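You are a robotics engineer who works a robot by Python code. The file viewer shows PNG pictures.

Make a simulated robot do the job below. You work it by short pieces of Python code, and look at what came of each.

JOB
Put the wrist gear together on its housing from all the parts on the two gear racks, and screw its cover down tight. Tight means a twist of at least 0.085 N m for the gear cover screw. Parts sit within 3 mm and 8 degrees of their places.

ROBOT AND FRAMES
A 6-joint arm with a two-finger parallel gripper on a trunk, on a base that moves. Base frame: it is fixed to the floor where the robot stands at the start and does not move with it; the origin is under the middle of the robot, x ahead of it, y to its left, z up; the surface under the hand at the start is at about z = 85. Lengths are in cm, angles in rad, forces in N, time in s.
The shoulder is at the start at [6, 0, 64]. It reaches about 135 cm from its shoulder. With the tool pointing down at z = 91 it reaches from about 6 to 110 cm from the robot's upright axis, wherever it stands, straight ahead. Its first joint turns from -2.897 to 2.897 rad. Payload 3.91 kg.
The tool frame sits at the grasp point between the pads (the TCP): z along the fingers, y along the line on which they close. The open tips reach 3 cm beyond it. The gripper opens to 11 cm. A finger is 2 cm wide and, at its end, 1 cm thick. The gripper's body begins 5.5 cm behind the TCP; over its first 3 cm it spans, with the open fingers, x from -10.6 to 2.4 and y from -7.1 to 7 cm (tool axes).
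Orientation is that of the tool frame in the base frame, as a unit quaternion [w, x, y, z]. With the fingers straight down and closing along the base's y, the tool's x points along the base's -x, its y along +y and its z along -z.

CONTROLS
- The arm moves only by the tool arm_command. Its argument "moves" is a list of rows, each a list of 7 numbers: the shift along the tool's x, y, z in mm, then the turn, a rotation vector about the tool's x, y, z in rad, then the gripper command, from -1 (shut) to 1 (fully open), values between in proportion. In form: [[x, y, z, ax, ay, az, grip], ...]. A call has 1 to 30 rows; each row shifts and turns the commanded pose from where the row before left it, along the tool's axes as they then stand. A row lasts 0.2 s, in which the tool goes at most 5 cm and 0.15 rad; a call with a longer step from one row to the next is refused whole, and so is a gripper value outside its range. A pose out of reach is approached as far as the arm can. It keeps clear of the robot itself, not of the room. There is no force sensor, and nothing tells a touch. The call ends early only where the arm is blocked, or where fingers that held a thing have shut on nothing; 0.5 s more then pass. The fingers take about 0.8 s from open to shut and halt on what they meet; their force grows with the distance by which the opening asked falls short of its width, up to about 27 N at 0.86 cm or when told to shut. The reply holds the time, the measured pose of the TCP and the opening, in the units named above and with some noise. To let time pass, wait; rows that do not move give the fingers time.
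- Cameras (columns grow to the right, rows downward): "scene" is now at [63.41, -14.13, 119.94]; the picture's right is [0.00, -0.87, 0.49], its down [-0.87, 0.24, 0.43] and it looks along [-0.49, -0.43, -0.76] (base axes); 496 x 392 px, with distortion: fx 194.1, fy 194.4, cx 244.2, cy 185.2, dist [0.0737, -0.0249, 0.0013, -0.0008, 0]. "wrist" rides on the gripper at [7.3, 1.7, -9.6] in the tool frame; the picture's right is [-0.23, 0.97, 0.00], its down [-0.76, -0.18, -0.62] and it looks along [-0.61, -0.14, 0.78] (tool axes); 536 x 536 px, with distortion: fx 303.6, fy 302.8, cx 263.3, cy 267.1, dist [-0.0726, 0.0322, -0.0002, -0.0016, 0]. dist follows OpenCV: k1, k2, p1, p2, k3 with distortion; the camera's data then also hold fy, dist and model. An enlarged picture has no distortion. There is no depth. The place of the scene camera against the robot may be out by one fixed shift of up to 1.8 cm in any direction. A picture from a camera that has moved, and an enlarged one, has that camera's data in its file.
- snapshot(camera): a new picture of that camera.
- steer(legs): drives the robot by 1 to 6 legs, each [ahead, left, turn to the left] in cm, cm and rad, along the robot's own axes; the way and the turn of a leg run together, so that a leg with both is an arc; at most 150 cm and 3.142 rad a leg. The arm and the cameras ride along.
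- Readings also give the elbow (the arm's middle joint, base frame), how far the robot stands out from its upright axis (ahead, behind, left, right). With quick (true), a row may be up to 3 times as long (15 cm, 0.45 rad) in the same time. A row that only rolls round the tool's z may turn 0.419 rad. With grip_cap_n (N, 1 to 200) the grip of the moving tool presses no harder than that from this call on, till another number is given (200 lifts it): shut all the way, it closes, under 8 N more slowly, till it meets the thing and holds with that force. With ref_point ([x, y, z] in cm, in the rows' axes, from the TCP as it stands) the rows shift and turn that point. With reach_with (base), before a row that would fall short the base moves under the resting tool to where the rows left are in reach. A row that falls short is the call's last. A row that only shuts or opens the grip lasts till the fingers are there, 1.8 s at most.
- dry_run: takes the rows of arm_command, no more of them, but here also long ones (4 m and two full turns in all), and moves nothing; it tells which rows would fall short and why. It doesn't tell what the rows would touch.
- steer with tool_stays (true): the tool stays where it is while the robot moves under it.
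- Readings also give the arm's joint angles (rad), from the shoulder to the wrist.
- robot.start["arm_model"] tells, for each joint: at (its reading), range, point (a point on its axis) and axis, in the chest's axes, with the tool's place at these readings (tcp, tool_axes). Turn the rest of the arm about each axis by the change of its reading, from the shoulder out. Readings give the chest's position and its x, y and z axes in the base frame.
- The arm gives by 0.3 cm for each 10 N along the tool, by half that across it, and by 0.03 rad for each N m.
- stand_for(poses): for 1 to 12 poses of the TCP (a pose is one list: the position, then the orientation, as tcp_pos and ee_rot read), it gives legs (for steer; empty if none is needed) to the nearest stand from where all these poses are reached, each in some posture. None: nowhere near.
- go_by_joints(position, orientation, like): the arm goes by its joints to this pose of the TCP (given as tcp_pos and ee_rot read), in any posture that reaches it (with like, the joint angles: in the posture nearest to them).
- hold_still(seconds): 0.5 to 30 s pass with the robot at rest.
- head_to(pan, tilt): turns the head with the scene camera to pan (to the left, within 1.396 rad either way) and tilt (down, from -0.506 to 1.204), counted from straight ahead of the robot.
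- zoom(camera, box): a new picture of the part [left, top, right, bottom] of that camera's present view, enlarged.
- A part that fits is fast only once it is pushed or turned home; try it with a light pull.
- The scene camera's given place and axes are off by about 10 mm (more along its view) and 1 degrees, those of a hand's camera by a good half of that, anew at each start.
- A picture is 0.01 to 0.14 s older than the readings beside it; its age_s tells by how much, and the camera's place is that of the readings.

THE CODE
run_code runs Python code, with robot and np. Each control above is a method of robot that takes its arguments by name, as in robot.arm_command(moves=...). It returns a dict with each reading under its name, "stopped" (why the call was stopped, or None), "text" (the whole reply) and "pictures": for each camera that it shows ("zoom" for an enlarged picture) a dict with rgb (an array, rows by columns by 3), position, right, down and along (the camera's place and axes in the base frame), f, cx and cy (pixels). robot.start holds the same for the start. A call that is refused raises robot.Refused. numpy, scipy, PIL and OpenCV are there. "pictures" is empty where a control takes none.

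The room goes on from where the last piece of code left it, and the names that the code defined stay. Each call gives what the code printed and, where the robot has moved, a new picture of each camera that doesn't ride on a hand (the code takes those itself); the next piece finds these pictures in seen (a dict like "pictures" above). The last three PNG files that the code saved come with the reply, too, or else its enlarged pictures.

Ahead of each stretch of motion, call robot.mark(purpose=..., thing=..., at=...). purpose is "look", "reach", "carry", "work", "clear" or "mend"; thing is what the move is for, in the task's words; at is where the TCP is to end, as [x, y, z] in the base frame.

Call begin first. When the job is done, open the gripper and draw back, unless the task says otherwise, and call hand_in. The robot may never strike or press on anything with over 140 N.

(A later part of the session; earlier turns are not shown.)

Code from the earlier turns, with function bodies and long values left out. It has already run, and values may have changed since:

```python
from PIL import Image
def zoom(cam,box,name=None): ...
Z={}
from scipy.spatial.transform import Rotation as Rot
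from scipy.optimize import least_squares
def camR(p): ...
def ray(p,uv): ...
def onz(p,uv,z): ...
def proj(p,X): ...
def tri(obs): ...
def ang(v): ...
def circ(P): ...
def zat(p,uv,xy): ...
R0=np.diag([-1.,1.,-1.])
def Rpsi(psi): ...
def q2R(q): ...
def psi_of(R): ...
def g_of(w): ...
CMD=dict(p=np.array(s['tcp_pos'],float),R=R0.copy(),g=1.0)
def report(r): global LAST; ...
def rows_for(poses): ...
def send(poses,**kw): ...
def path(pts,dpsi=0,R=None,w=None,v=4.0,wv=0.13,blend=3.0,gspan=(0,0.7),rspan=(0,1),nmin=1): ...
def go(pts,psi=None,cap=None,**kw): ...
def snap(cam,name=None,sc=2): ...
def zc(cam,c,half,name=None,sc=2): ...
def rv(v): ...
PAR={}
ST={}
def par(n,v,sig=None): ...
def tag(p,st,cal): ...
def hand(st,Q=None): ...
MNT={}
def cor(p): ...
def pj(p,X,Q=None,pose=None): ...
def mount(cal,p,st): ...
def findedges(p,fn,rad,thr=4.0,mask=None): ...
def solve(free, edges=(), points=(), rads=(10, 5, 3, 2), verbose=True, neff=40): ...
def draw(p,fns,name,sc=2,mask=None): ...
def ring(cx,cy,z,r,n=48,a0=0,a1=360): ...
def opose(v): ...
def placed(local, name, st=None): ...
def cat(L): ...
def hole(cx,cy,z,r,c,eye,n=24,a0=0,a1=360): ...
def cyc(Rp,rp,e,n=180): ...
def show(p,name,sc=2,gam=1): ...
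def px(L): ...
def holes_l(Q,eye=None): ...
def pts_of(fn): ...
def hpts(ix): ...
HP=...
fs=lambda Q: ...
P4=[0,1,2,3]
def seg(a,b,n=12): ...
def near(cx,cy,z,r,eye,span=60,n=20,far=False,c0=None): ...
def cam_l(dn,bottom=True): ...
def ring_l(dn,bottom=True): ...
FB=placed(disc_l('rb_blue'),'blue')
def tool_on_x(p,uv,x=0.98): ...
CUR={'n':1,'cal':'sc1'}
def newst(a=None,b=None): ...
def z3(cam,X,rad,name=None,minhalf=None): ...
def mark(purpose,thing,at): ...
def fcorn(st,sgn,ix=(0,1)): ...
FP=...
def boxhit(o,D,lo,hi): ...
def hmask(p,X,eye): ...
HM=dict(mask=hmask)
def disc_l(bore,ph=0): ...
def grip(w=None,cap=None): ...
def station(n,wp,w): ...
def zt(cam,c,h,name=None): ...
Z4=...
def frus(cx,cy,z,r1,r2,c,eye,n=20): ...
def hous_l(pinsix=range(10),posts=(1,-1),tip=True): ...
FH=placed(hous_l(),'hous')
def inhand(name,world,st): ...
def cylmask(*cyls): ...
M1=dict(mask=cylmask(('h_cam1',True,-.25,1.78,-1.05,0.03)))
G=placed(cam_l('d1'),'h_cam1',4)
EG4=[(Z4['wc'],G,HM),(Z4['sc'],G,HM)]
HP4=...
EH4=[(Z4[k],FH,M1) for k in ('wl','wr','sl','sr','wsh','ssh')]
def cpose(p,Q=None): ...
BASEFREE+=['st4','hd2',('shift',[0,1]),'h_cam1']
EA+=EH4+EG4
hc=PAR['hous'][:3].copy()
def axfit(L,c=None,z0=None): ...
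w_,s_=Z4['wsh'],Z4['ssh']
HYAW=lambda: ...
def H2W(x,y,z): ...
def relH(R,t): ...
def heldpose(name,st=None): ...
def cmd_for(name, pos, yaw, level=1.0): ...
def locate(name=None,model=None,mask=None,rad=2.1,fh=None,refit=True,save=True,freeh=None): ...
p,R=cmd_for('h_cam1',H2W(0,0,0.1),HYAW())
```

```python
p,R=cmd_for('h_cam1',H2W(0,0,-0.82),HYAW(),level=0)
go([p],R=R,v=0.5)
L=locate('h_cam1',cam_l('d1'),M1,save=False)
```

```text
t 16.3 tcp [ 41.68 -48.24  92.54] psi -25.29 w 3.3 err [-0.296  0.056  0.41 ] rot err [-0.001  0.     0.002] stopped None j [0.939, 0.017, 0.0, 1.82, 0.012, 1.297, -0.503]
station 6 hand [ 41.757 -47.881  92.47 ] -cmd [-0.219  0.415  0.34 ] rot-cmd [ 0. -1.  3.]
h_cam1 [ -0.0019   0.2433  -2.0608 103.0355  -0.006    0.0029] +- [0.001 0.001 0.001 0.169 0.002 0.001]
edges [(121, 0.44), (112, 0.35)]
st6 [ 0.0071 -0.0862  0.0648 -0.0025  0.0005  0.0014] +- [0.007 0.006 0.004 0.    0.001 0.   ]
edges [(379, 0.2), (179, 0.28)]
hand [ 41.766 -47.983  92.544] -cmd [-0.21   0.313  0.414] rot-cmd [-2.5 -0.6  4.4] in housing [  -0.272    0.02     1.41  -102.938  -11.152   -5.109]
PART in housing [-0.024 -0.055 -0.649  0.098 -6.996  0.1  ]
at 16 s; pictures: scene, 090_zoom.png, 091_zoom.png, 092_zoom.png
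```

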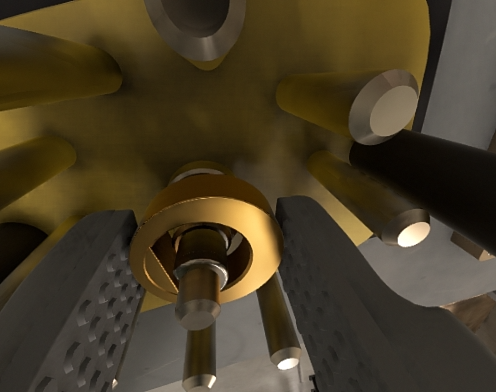

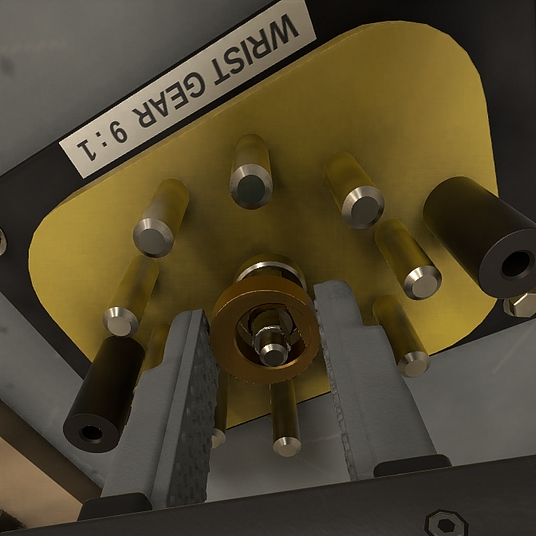

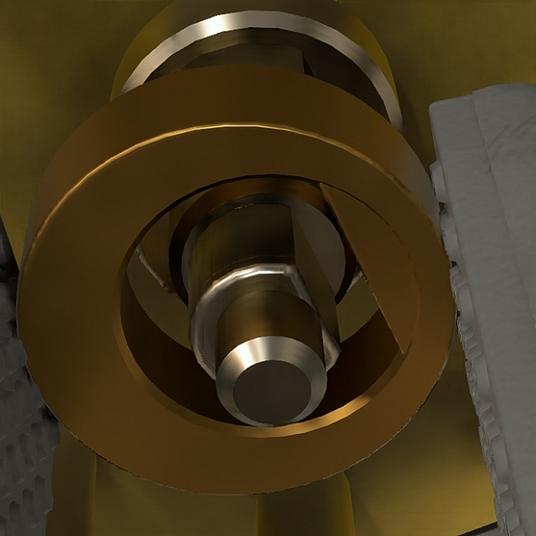

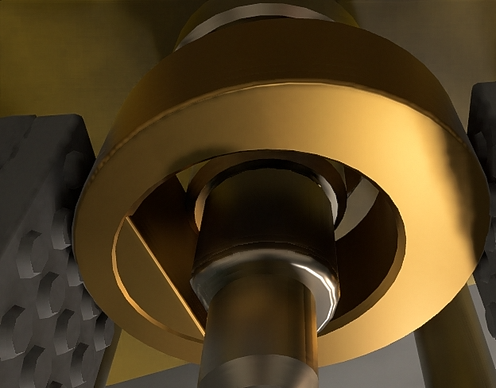

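```python
p,R=cmd_for('h_cam1',H2W(0.012,0,-0.85),HYAW(),level=0)
mark('work','lower eccentric cam',p-[0,0,1.25])
send([(p+[0,0,.1],R,-1),(p,R,-1)]+[(p-[0,0,d],R,-1) for d in (.15,.35,.65,.95,1.15,1.25)])
L=locate('h_cam1',cam_l('d1'),M1)
```

```text
t 17.9 tcp [ 41.64 -48.19  91.12] psi -25.77 w 3.3 err [-0.29   0.059  0.441] rot err [ 0.001  0.002 -0.004] stopped None j [0.939, 0.023, 0.0, 1.84, 0.014, 1.276, -0.494]
station 7 hand [ 41.697 -48.026  91.124] -cmd [-0.233  0.223  0.445] rot-cmd [ 1.8  2.  -2.2]
h_cam1 [ -0.0008   0.2348  -2.0457 102.8673   0.0122   0.0067] +- [0.001 0.001 0.002 0.193 0.002 0.001]
edges [(104, 0.63), (88, 0.62)]
st7 [ 0.0285  0.0413  0.0298  0.0005 -0.0007  0.0005] +- [0.007 0.006 0.007 0.001 0.001 0.   ]
edges [(335, 0.16), (25, 0.32)]
hand [ 41.734 -47.977  91.156] -cmd [-0.196  0.272  0.477] rot-cmd [ 2.3  1.3 -1.7] in housing [  -0.273    0.053    0.021 -103.387   -8.389   -9.291]
PART in housing [ -0.025  -0.017  -2.021  -0.511  -4.72  -22.667]
at 18 s; pictures: scene, a.png, b.png, c.png
```

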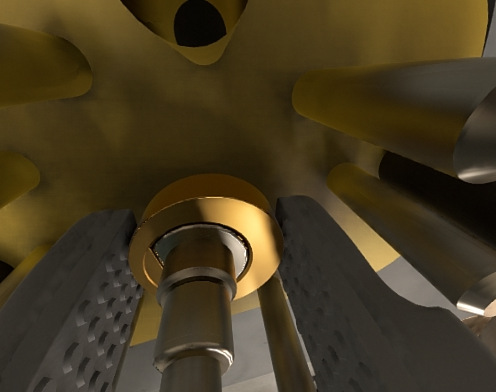

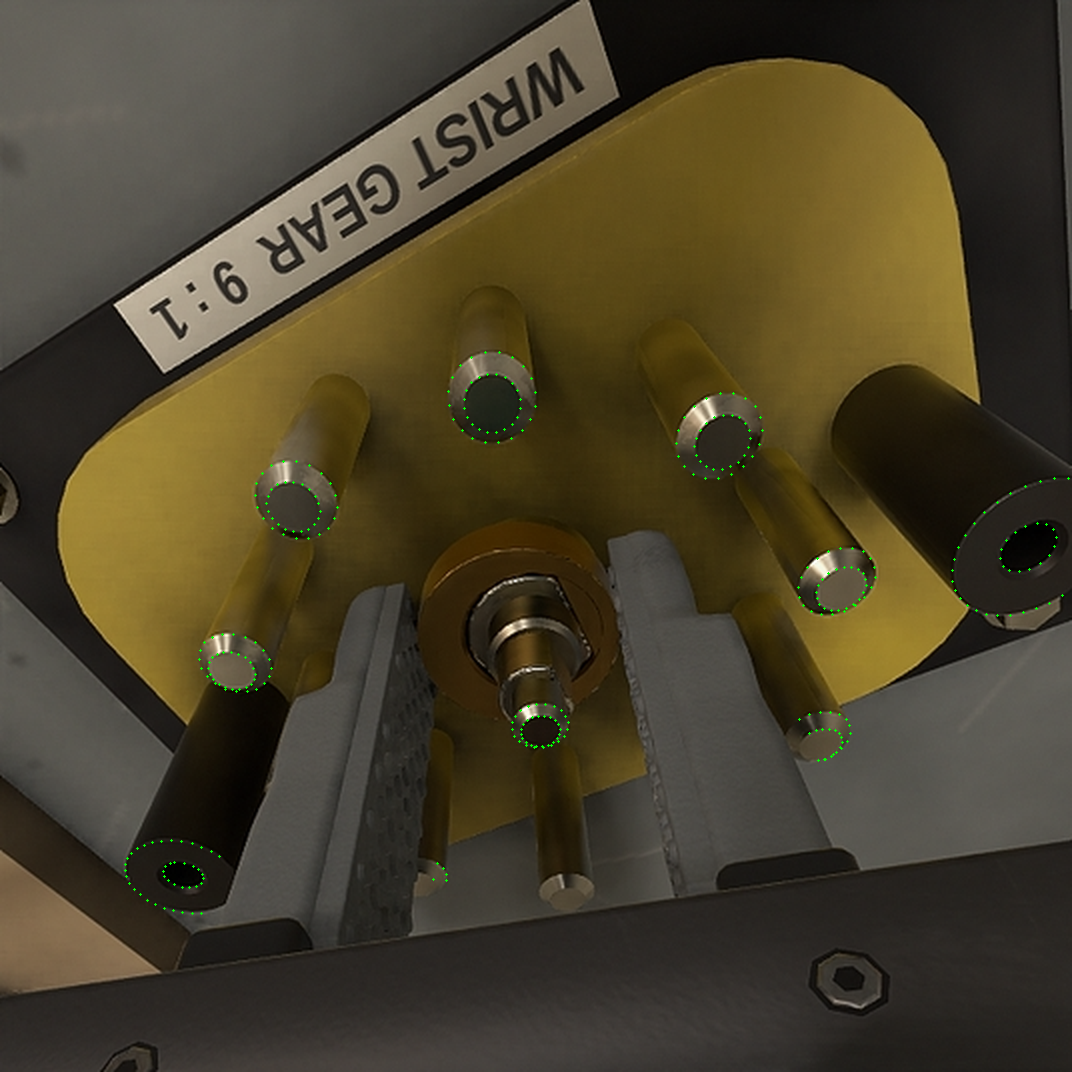

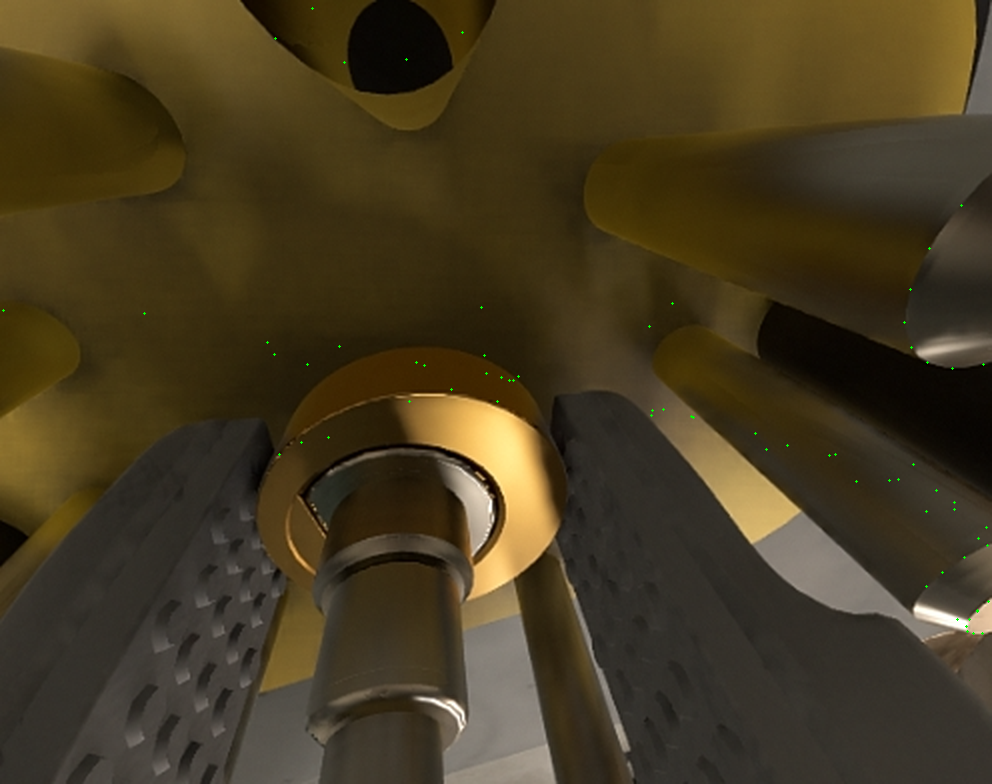

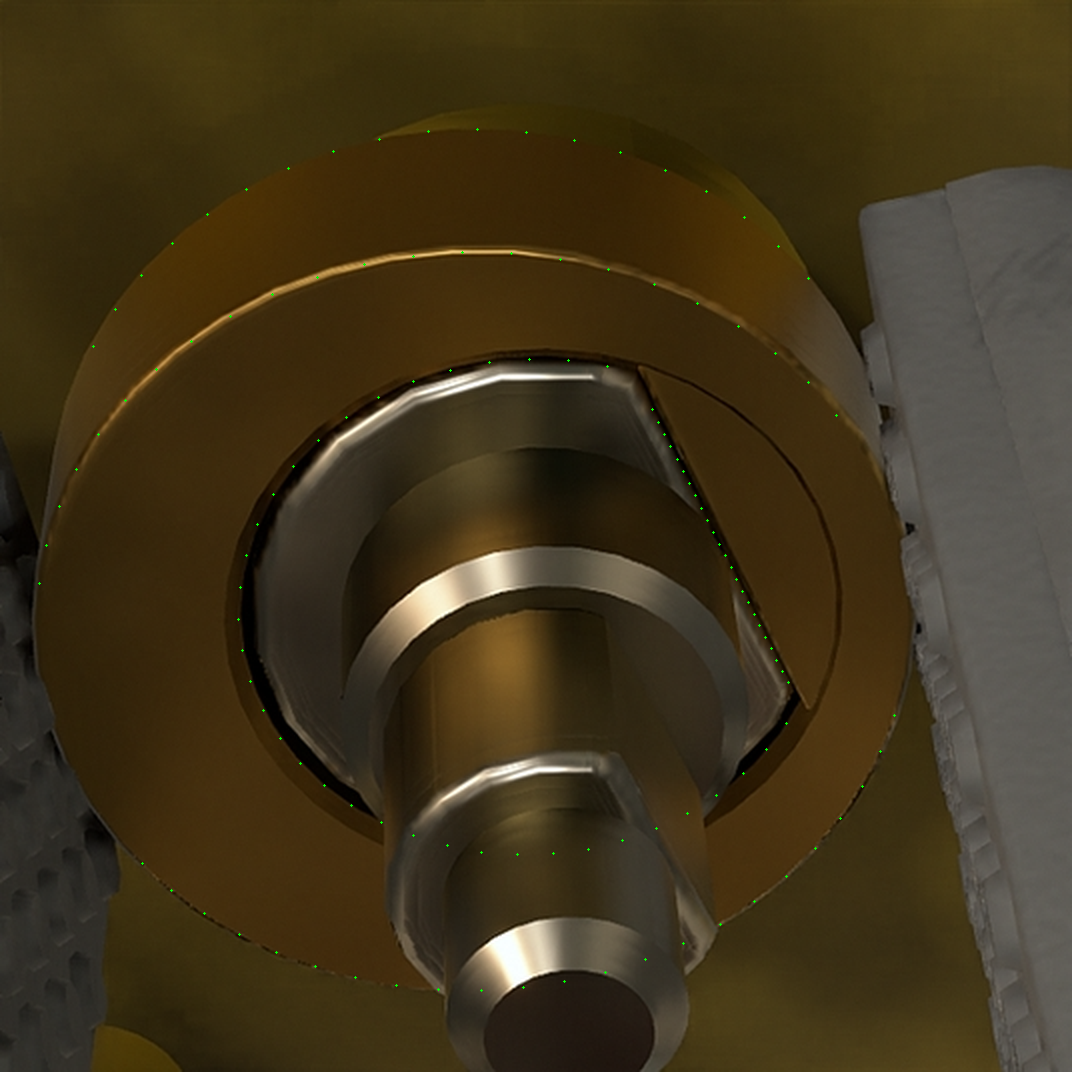

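```python
_hm=hmask
def hmask(p,X,eye):
    R,t=cpose(p);c=(X-t)@R
    return _hm(p,X,eye)&(c[:,2]>1.0)&(np.hypot(c[:,0],c[:,1])<1.7*c[:,2])
HM['mask']=hmask
def dz(*ds,**kw):
    p=CMD['p'].copy();return send([(p+[0,0,d],CMD['R'],CMD['g']) for d in ds],**kw)
def tiny(): Image.new('RGB',(8,8)).save('t.png')
PAR['h_cam1'][:]=[0,0.2435,-2.059,103.1,-0.005,0.005]
dz(-.15,-.3,-.35)
L=locate('h_cam1',cam_l('d1'),M1,save=False,freeh=[0,1,2,3])
dz(.25,.5,.7)
L=locate('h_cam1',cam_l('d1'),M1,save=False,freeh=[0,1,2,3]);show(L['a'],'a.png')
```

```text
t 18.9 tcp [ 41.73 -48.27  90.97] psi -25.65 w 3.33 err [-0.2   -0.021  0.641] rot err [-0.001  0.002 -0.003] stopped None j [0.937, 0.024, 0.0, 1.841, 0.012, 1.272, -0.494]
station 8 hand [ 41.673 -48.053  91.043] -cmd [-0.257  0.196  0.714] rot-cmd [ 0.7  1.3 -0.1]
h_cam1 [ -0.0198   0.2481  -1.9479 102.4104  -0.005    0.005 ] +- [0.001 0.001 0.001 0.196]
edges [(102, 0.69), (92, 0.53)]
st8 [ 0.0979  0.0597 -0.0003  0.0011  0.0004 -0.0004] +- [0.01  0.007 0.008 0.001 0.001 0.001]
edges [(331, 0.16), (11, 0.38)]
hand [ 41.765 -47.985  91.035] -cmd [-0.165  0.264  0.706] rot-cmd [ 1.9  1.7 -0.5] in housing [  -0.274    0.021   -0.099 -103.317   -8.061   -8.808]
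PART in housing [-0.011 -0.032 -2.044 -0.904 -2.044 -5.094]
t 19.9 tcp [ 41.74 -48.12  91.21] psi -25.77 w 3.33 err [-0.19   0.129  0.181] rot err [-0.001  0.002 -0.004] stopped None j [0.937, 0.021, 0.0, 1.84, 0.012, 1.276, -0.494]
station 9 hand [ 41.721 -47.941  91.237] -cmd [-0.209  0.308  0.208] rot-cmd [ 1.5  3.4 -2.6]
h_cam1 [ -0.0193   0.245   -1.8994 102.0812  -0.005    0.005 ] +- [0.001 0.001 0.001 0.193]
edges [(104, 0.76), (92, 0.48)]
st9 [ 0.0355  0.0004 -0.0298 -0.0023  0.0012 -0.001 ] +- [0.012 0.009 0.008 0.001 0.001 0.001]
edges [(333, 0.4), (9, 1.34)]
hand [ 41.74  -47.969  91.211] -cmd [-0.19   0.28   0.181] rot-cmd [-0.8  4.6 -3.6] in housing [  -0.263    0.049    0.076 -103.497   -5.767   -5.557]
PART in housing [-0.01   0.    -1.821 -1.415  0.262 -1.862]
at 20 s; pictures: scene, a.png
```

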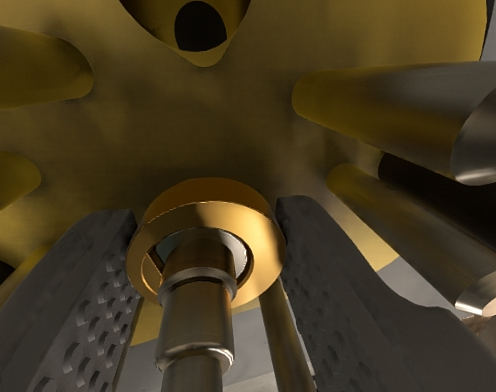

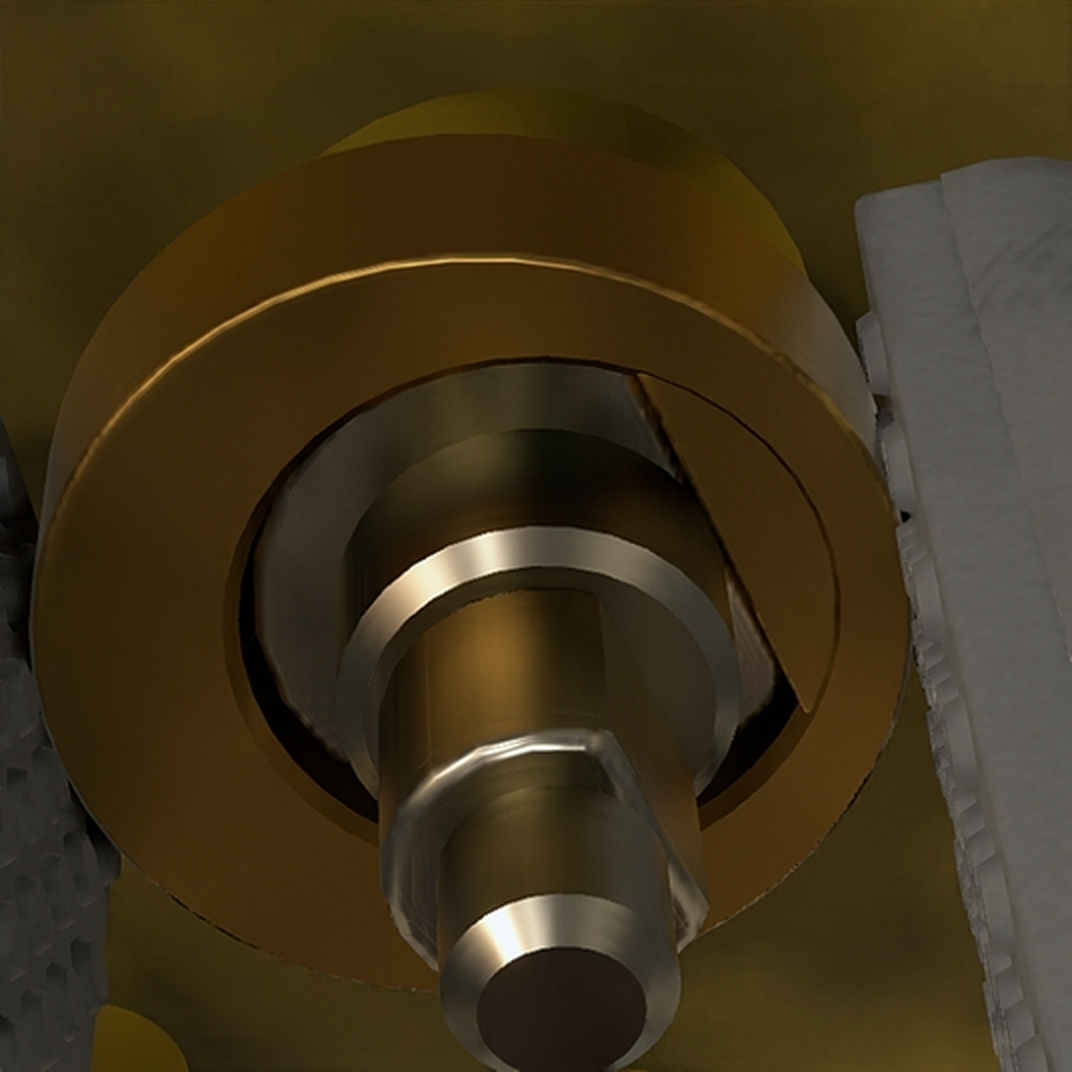

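```python
dz(-.25,-.45,-.55)
mark('clear','lower eccentric cam',CMD['p']+[0,0,6])
grip(3.85)
OFF=np.array([-.19,.25,.36])
b=PAR['blue'][:3];tg=b+[0,0,3+1.2]-OFF
mark('reach','blue disc',tg-[0,0,1.65])
p=CMD['p'];R=Rpsi(-23.3)
go([[p[0],p[1],97.5],[tg[0],tg[1],97],tg],R=R,w=9.4,blend=2.5,gspan=(.15,.6),rspan=(.15,.8))
def seeobj(name,model,rad,free=(0,1,2,3),mask=None,rads=(14,7,3,2),dzc=0,save=True):
    n=newst();c=PAR[name][:3]+[0,0,dzc];F=placed(model,name);mask=mask or HM
    a=z3('wrist',c,rad);b=z3('scene',c,rad)
    if b['f']<300: b=CUR['scene']
    E=[(a,F,mask),(b,F,mask)];solve([(name,list(free))],E,rads=rads)
    inhand('h_'+name,name,n);print('in hand',PAR['h_'+name])
    if save: draw(a,[F],'a.png',mask=mask['mask']);draw(b,[F],'b.png',mask=mask['mask'])
    else: tiny()
    ST[n]['E']=E;return E
E=seeobj('blue',disc_l('rb_blue'),4.4)
```

```text
t 20.6 tcp [ 41.88 -48.06  91.07] psi -25.65 w 3.33 err [-0.05   0.189  0.591] rot err [-0.     0.004 -0.003] stopped None j [0.935, 0.023, 0.0, 1.841, 0.009, 1.272, -0.49]
t 21.4 tcp [ 41.76 -48.21  90.68] psi -25.65 w 3.82 err [-0.17   0.039  0.201] rot err [-0.     0.006 -0.002] stopped None j [0.937, 0.024, 0.0, 1.845, 0.009, 1.271, -0.49]
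t 25.2 tcp [ 56.18 -11.51  92.97] psi -23.43 w 9.41 err [-0.153  0.19   0.41 ] rot err [ 0.003  0.005 -0.002] stopped None j [0.229, -0.122, 0.0, 1.958, 0.002, 1.307, 0.178]
station 10 hand [ 56.296 -11.439  92.871] -cmd [-0.037  0.261  0.311] rot-cmd [4.  3.6 1.9]
blue [ 56.1952 -11.4934  88.7494 166.7941   0.       0.    ] +- [0.002 0.002 0.003 0.047]
edges [(406, 0.32), (401, 0.41)]
in hand [  -0.051   -0.099   -4.121 -170.015   -0.002   -0.005]
at 25 s; pictures: scene, a.png, b.png
```

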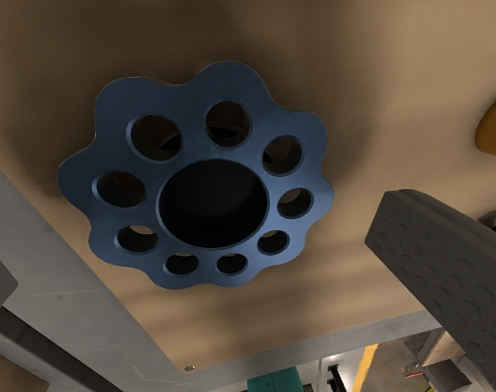

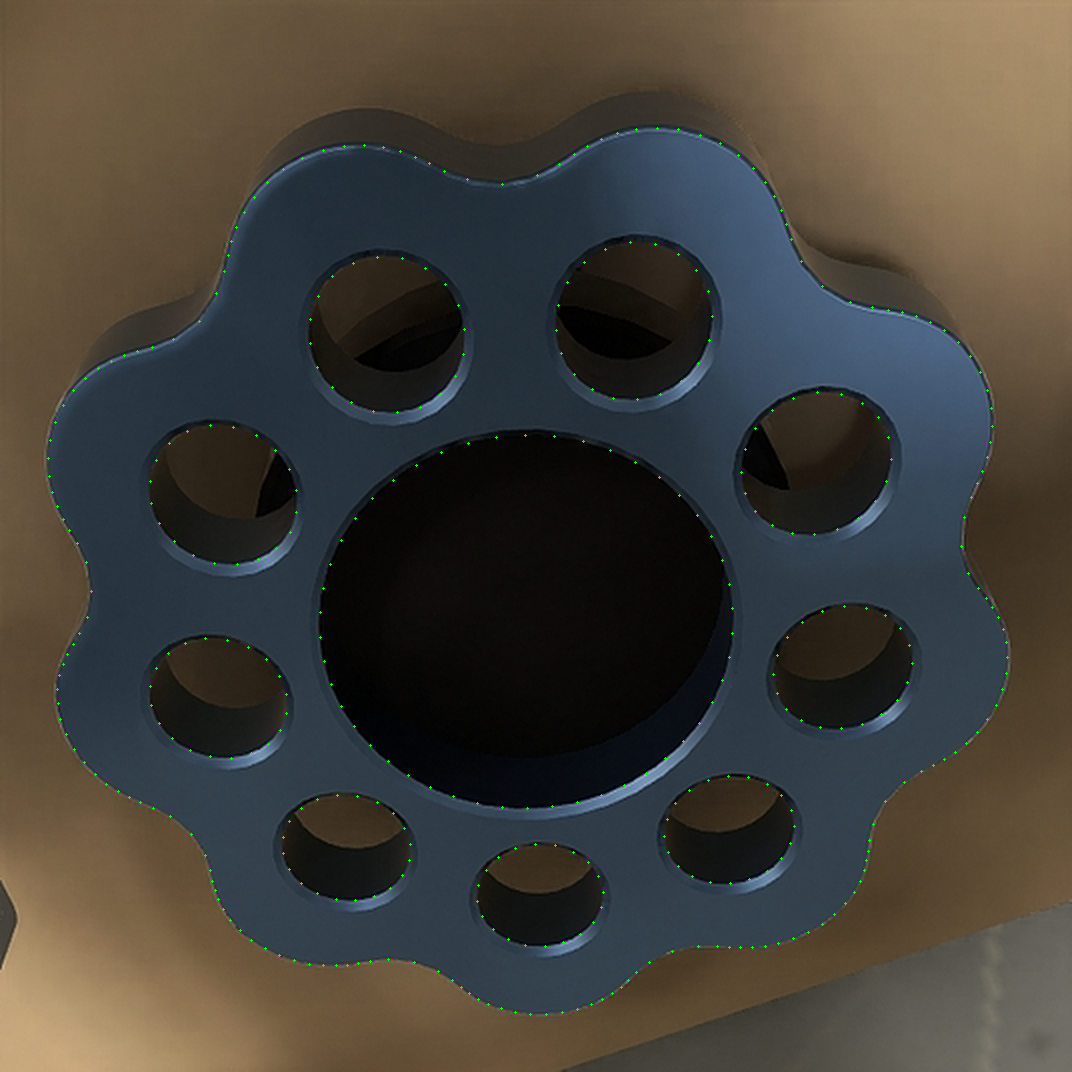

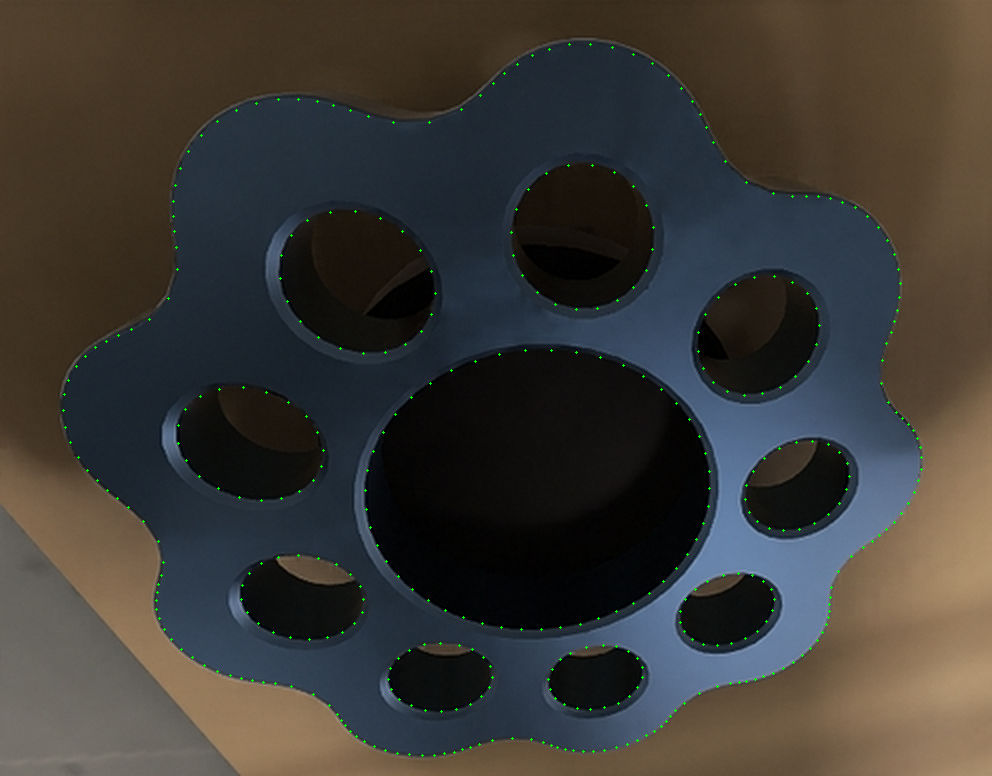

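```python
def to_inhand(hname,want):
    Rh=hand(CUR['n'])[0]@R0;return CMD['p']+Rh@(PAR[hname][:3]-np.array(want))
go([to_inhand('h_blue',[0,.095,-2.53])],v=0.8)
E=seeobj('blue',disc_l('rb_blue'),4.4,save=False)
```

```text
t 26.3 tcp [ 56.11 -11.73  91.31] psi -23.43 w 9.41 err [-0.094  0.122  0.342] rot err [ 0.003  0.004 -0.002] stopped None j [0.23, -0.119, 0.0, 1.984, 0.003, 1.279, 0.175]
station 11 hand [ 56.199 -11.523  91.384] -cmd [-0.005  0.329  0.416] rot-cmd [5.1 3.9 1.1]
blue [ 56.2578 -11.4484  88.7816 166.7624   0.       0.    ] +- [0.002 0.002 0.003 0.05 ]
edges [(406, 0.31), (395, 0.45)]
in hand [   0.039    0.083   -2.602 -170.001   -0.003   -0.006]
at 26 s; pictures: scene, t.png
```

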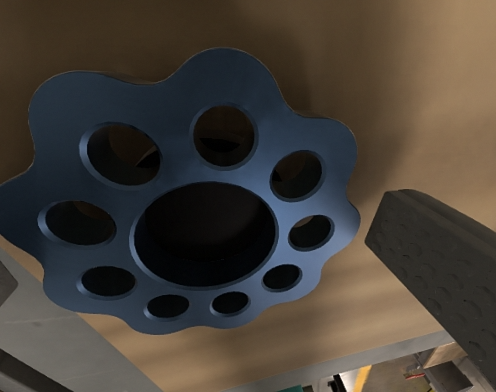

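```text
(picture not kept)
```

```python
send([(CMD['p']-[0,0,.08],CMD['R'],g_of(8.6)),(CMD['p']-[0,0,.08],CMD['R'],-1.0)],grip_cap_n=18)
mark('carry','blue disc',H2W(-.25,0,3))
go([CMD['p']+[0,0,2.5]],v=1.5)
def seeheld(name,model,rad,free=None,dzc=0,mask=None,rads=(14,7,3,2)):
    n=newst();c=heldpose(name)[1]+[0,0,dzc];G=placed(model,name,n);a=z3('wrist',c,rad);b=z3('scene',c,rad);mask=mask or HM
    if b['f']<300: b=CUR['scene']
    E=[(a,G,mask),(b,G,mask)];solve([name if free is None else (name,free)],E,rads=rads);draw(a,[G],'a.png',mask=mask['mask']);draw(b,[G],'b.png',mask=mask['mask']);return E
E=seeheld('h_blue',disc_l('rb_blue'),4.6)
```

```text
t 28.2 tcp [ 55.97 -11.76  91.22] psi -23.32 w 7.98 err [-0.234  0.092  0.332] rot err [ 0.004 -0.001 -0.   ] stopped None j [0.232, -0.12, 0.0, 1.988, 0.002, 1.274, 0.173]
t 29.2 tcp [ 56.   -11.74  93.86] psi -23.32 w 7.98 err [-0.204  0.112  0.472] rot err [ 0.004 -0.001 -0.   ] stopped None j [0.232, -0.129, 0.0, 1.946, 0.002, 1.321, 0.173]
station 12 hand [ 56.109 -11.69   93.889] -cmd [-0.095  0.161  0.501] rot-cmd [2.3 1.9 1.1]
h_blue [   0.0607    0.0913   -2.4276 -169.9709    0.0023    0.0005] +- [0.002 0.002 0.003 0.05  0.001 0.001]
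edges [(394, 0.23), (383, 0.36)]
at 29 s; pictures: scene, a.png, b.png
```

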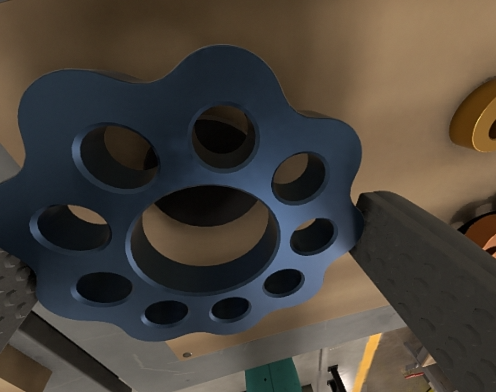

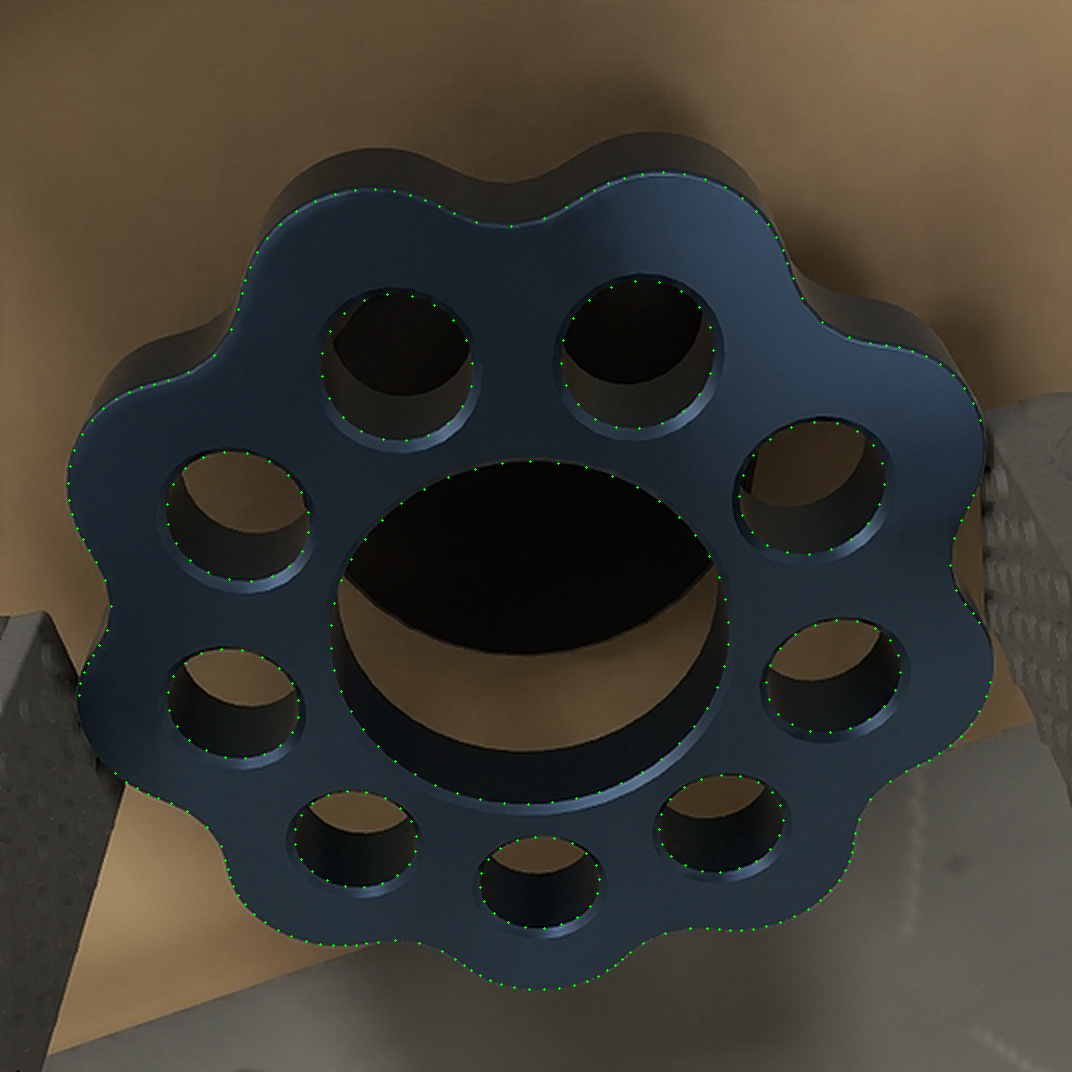

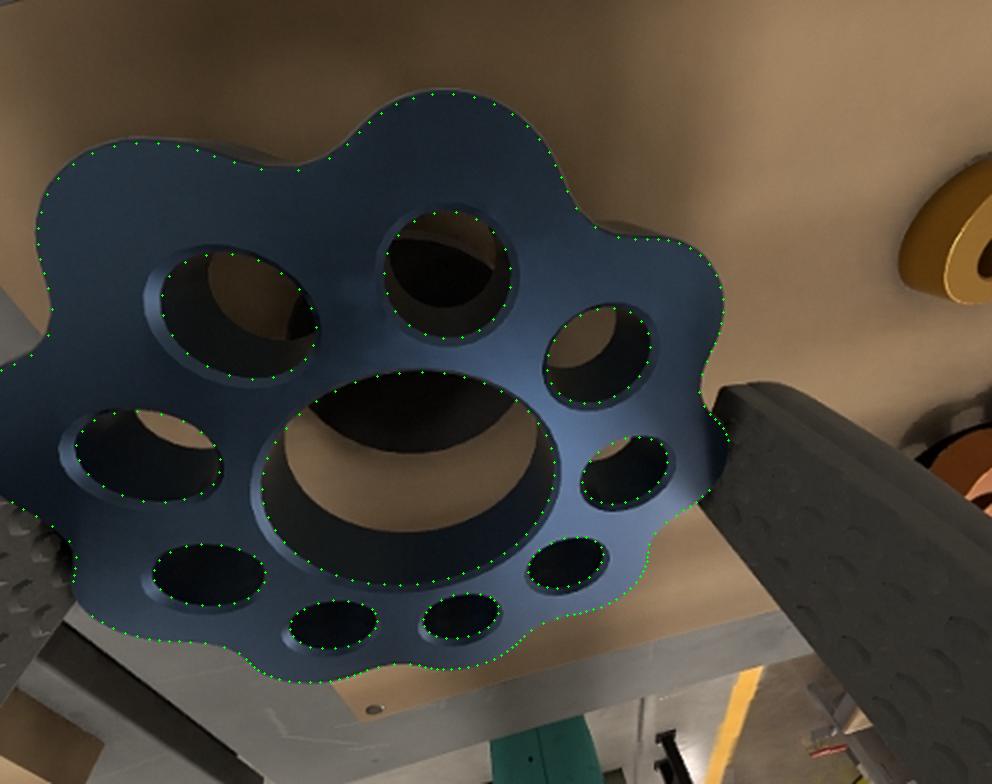

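```python
def nominal(name,pos,yaw,off):
    Ro,to=opose(PAR[name]);Ru=rv([0,0,np.radians(yaw-PAR[name][3])]);return np.array(pos)-Ru@to-off,Ru@R0
OFFH=np.array([-.21,.28,.36])
p,R=nominal('h_blue',H2W(-.25,0,1.6),HYAW()+80,OFFH);print(p,psi_of(R))
c=CMD['p'];go([[c[0]-2,c[1]-6,97.8],[p[0],p[1],97.8],p],R=R,blend=2.0,rspan=(.05,.85))
MB=dict(mask=cylmask(('h_blue',True,0,4.0,-1.0,0.0)))
L=locate('h_blue',disc_l('rb_blue'),MB,rad=4.5)
```

```text
[ 41.901 -48.291  94.802] -32.25208084246799
t 32.8 tcp [ 41.83 -48.41  95.21] psi -32.16 w 7.98 err [-0.071 -0.119  0.408] rot err [0.    0.    0.002] stopped None j [0.935, 0.014, 0.0, 1.777, 0.0, 1.349, -0.374]
station 13 hand [ 41.862 -48.263  95.147] -cmd [-0.039  0.028  0.345] rot-cmd [0.  0.5 2. ]
h_blue [   0.0641    0.0925   -2.4243 -169.979     0.0018    0.0003] +- [0.002 0.002 0.003 0.048 0.001 0.001]
edges [(394, 0.22), (378, 0.35)]
st13 [-0.0334  0.1156  0.0146 -0.0012  0.0026 -0.0011] +- [0.014 0.009 0.008 0.001 0.001 0.   ]
edges [(218, 0.13), (75, 0.25)]
hand [ 41.798 -48.164  95.154] -cmd [-0.103  0.127  0.352] rot-cmd [-1.2  3.1  0.9] in housing [  -0.442   -0.048    4.02  -109.978    2.824    1.791]
PART in housing [-0.381 -0.133  1.595 80.043  2.487 -0.035]
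at 33 s; pictures: scene, a.png, b.png, c.png
```

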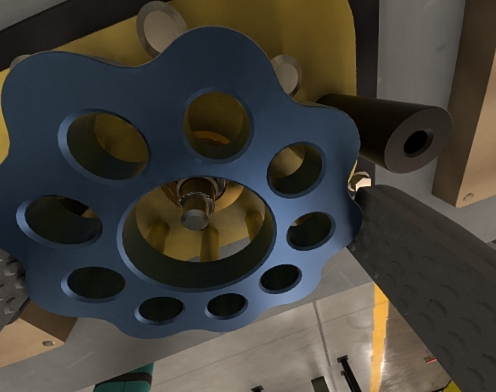

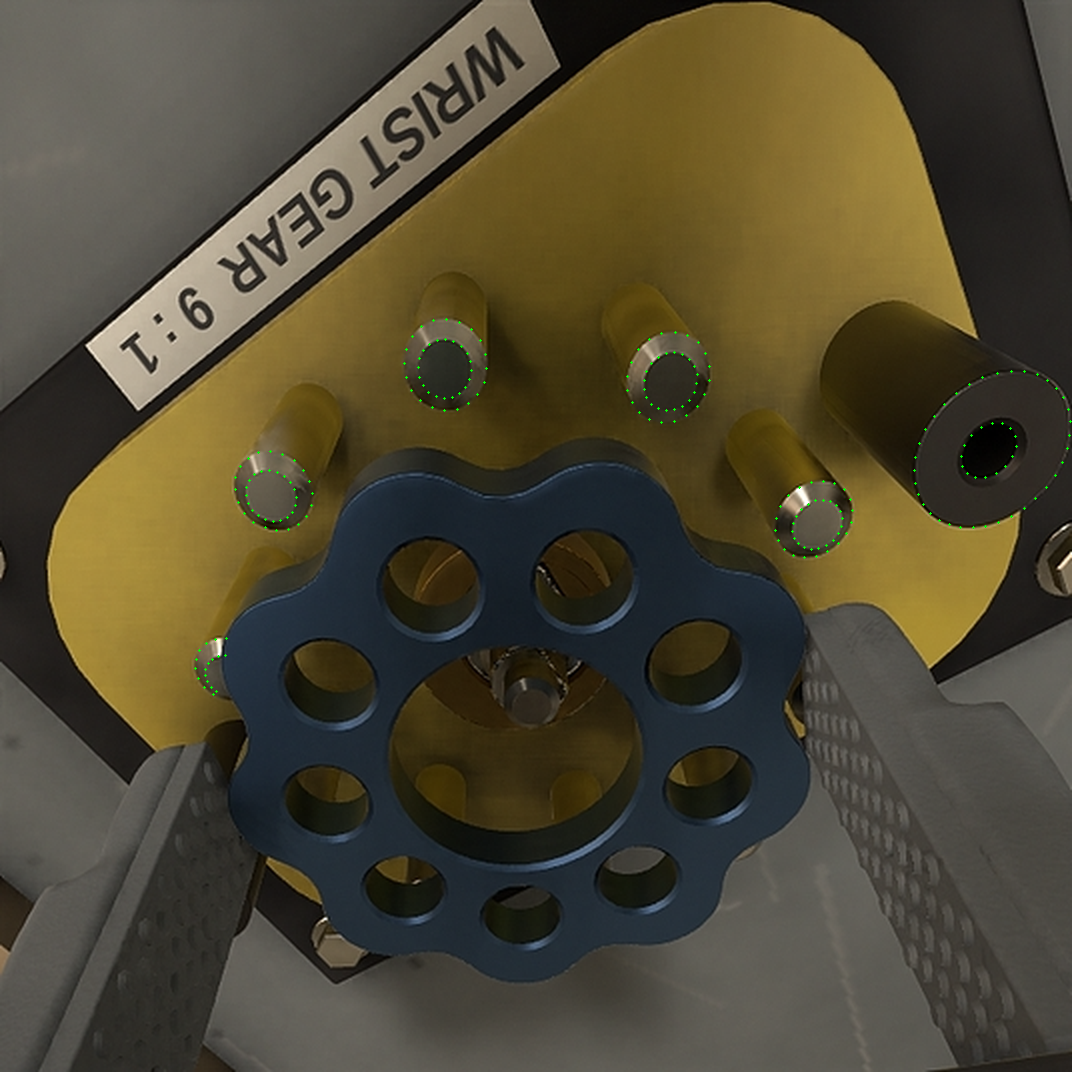

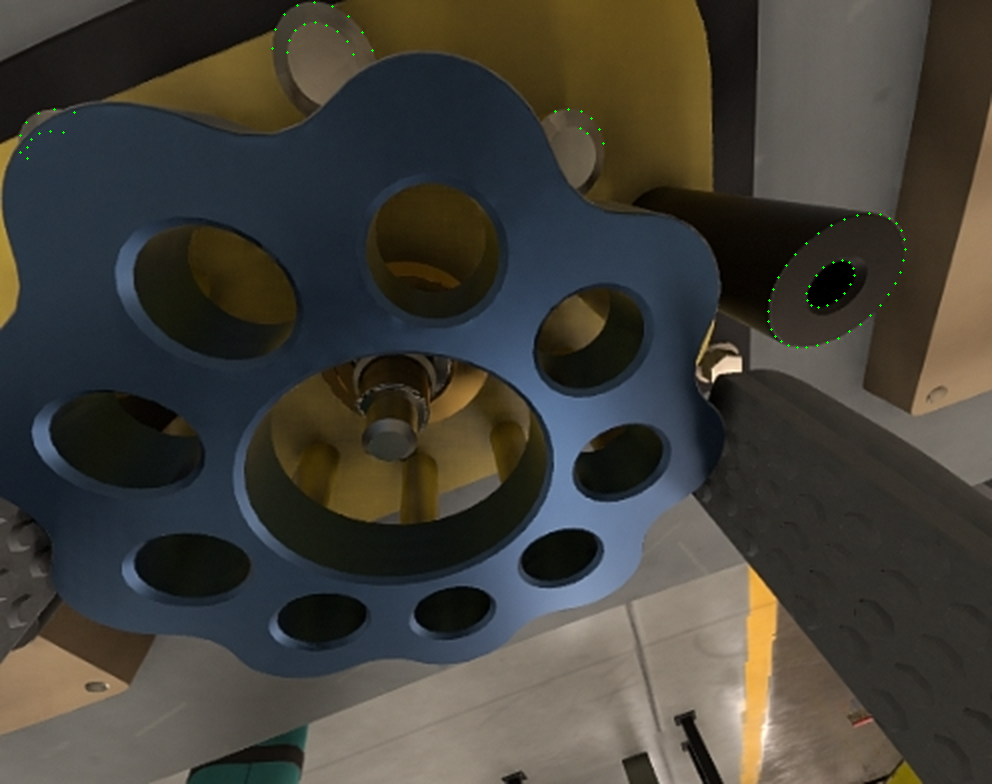

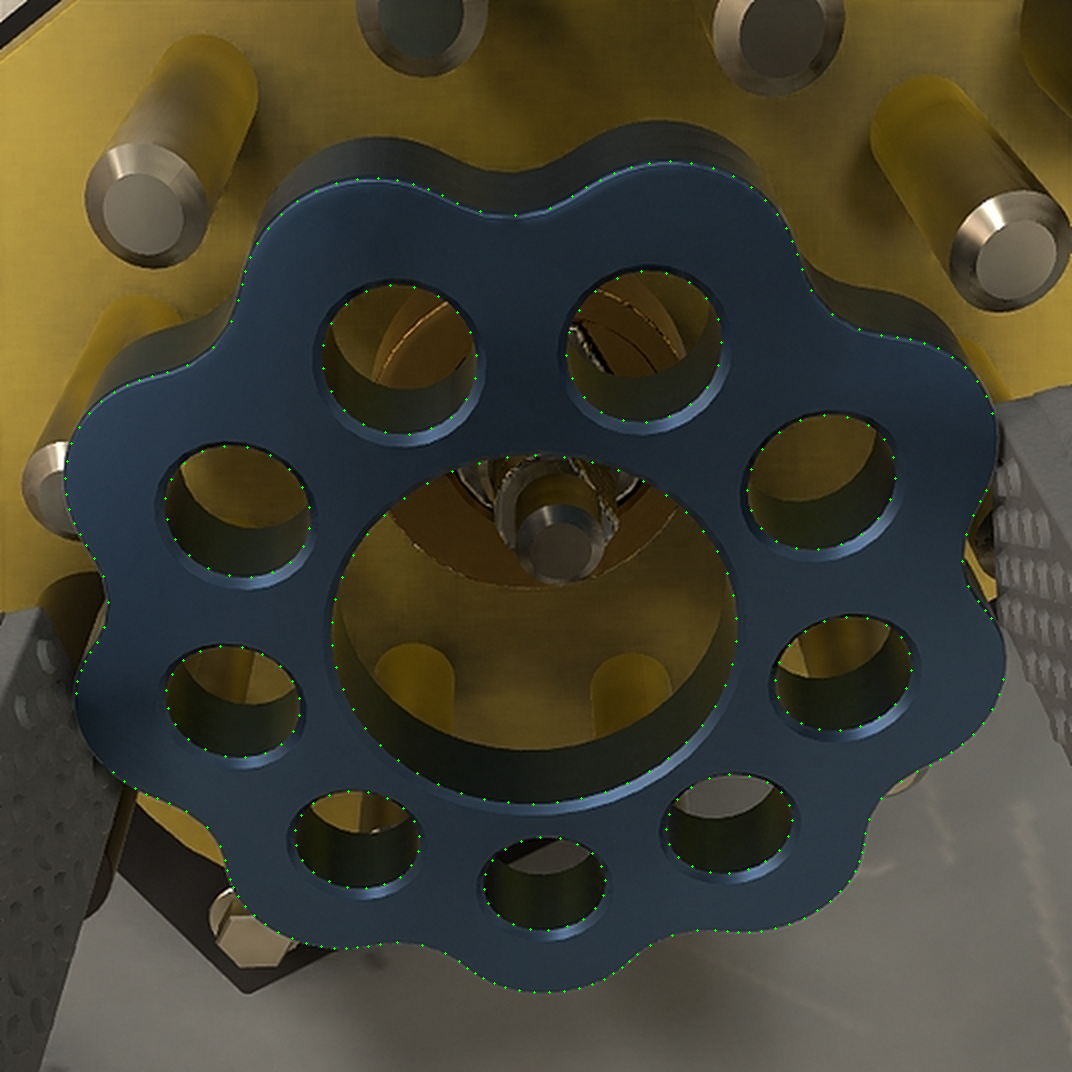

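```python
p,R=cmd_for('h_blue',H2W(-.25,0,0.6),HYAW()+80,level=0)
send([(p+[0,0,d],R,-1) for d in (.75,.5,.28,.1,0)])
L=locate('h_blue',disc_l('rb_blue'),MB,rad=4.5,save=False);show(L['a'],'a.png')
```

```text
t 34.1 tcp [ 41.67 -48.12  94.2 ] psi -32.16 w 7.98 err [-0.128  0.014  0.393] rot err [0.    0.    0.002] stopped None j [0.935, 0.012, 0.0, 1.794, 0.0, 1.332, -0.374]
station 14 hand [ 41.587 -48.133  94.196] -cmd [-0.211  0.001  0.389] rot-cmd [ 0.2 -1.2  2.4]
h_blue [   0.0618    0.0931   -2.4239 -169.9752    0.002     0.0003] +- [0.002 0.002 0.003 0.048 0.001 0.001]
edges [(394, 0.23), (381, 0.37)]
st14 [ 0.1081  0.1512  0.0378 -0.0002  0.0013 -0.0005] +- [0.011 0.008 0.008 0.001 0.001 0.   ]
edges [(249, 0.15), (90, 0.25)]
hand [ 41.68  -47.986  94.228] -cmd [-0.118  0.148  0.421] rot-cmd [-0.   0.1  1.9] in housing [  -0.293    0.104    3.093 -109.964    0.064    0.048]
PART in housing [-0.227  0.015  0.669 80.061 -0.328 -1.905]
at 34 s; pictures: scene, a.png
```

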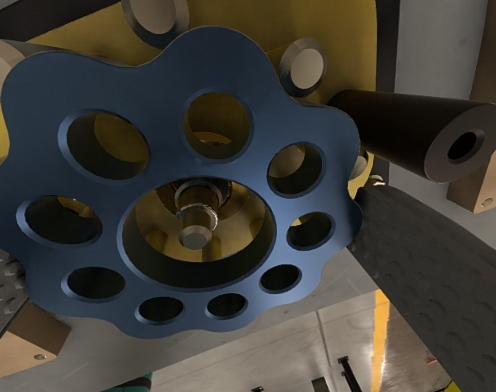

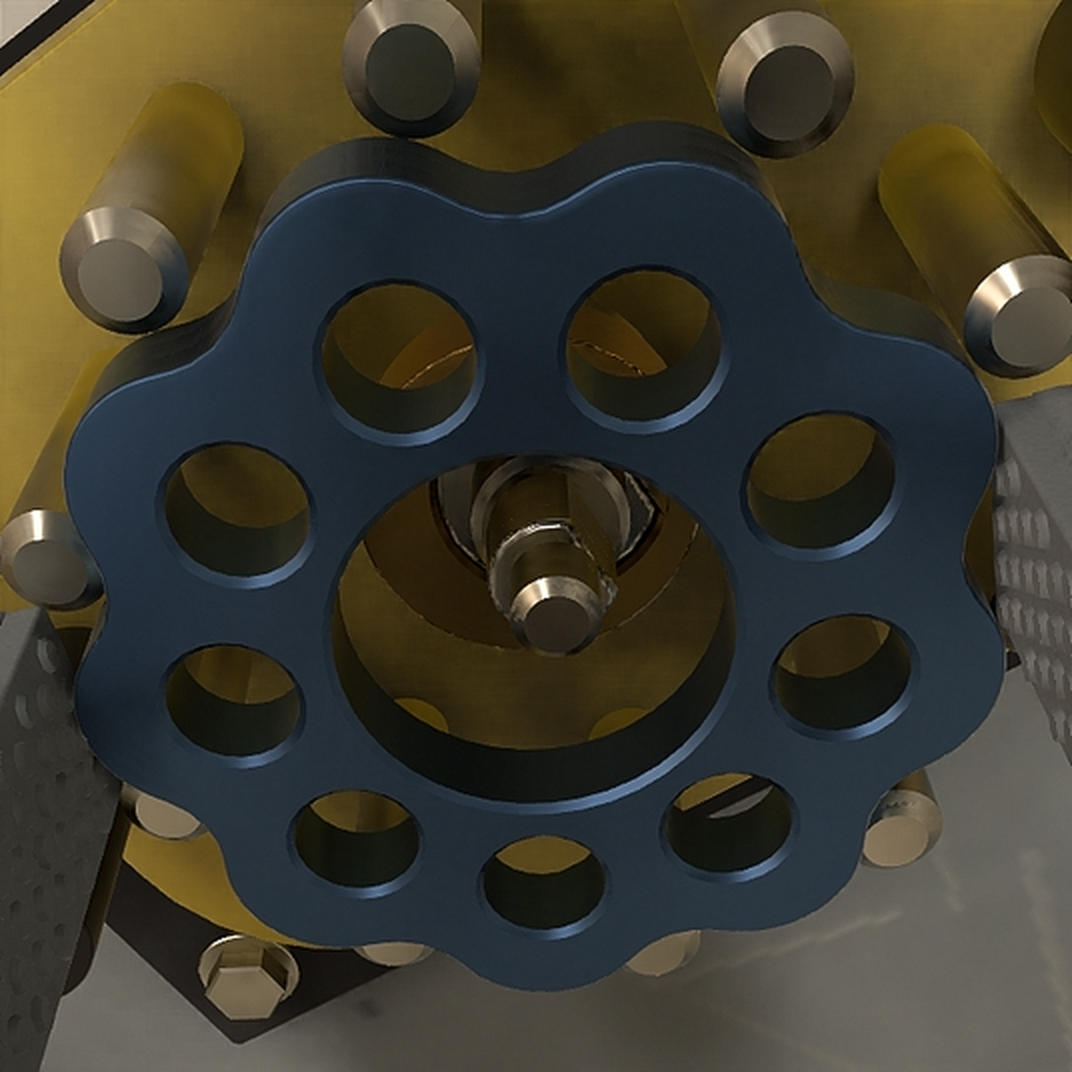

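```python
p,R=cmd_for('h_blue',H2W(-.25,0,0.55),HYAW()+80,level=0)
send([(p,R,-1),(p,R,-1),(p,R,g_of(8.9))])
def inH(name): v=relH(*opose(PAR[name]));print(name,'in housing',v);return v
L=locate(save=False)
PAR['blue'][:]=[*H2W(-.25,0,-2.3),HYAW(),0,0]
a=z3('wrist',PAR['blue'][:3],4.8);draw(a,[FB],'a.png');draw(CUR['scene'],[FB],'b.png')
```

```text
t 34.9 tcp [ 41.67 -48.15  94.18] psi -32.05 w 8.87 err [-0.138  0.01   0.493] rot err [ 0.003 -0.003  0.005] stopped None j [0.935, 0.014, 0.0, 1.792, 0.003, 1.333, -0.375]
station 15 hand [ 41.628 -48.066  94.13 ] -cmd [-0.179  0.094  0.443] rot-cmd [ 3.9 -0.2  3.7]
st15 [ 0.0609  0.0714  0.0213 -0.002  -0.0005 -0.0001] +- [0.01  0.008 0.006 0.001 0.001 0.   ]
edges [(451, 0.19), (370, 0.29)]
hand [ 41.693 -48.015  94.165] -cmd [-0.115  0.145  0.477] rot-cmd [ 1.9 -0.7  3.5] in housing [  -0.318    0.086    3.03  -109.931   -0.237   -2.009]
at 35 s; pictures: scene, a.png, b.png
```

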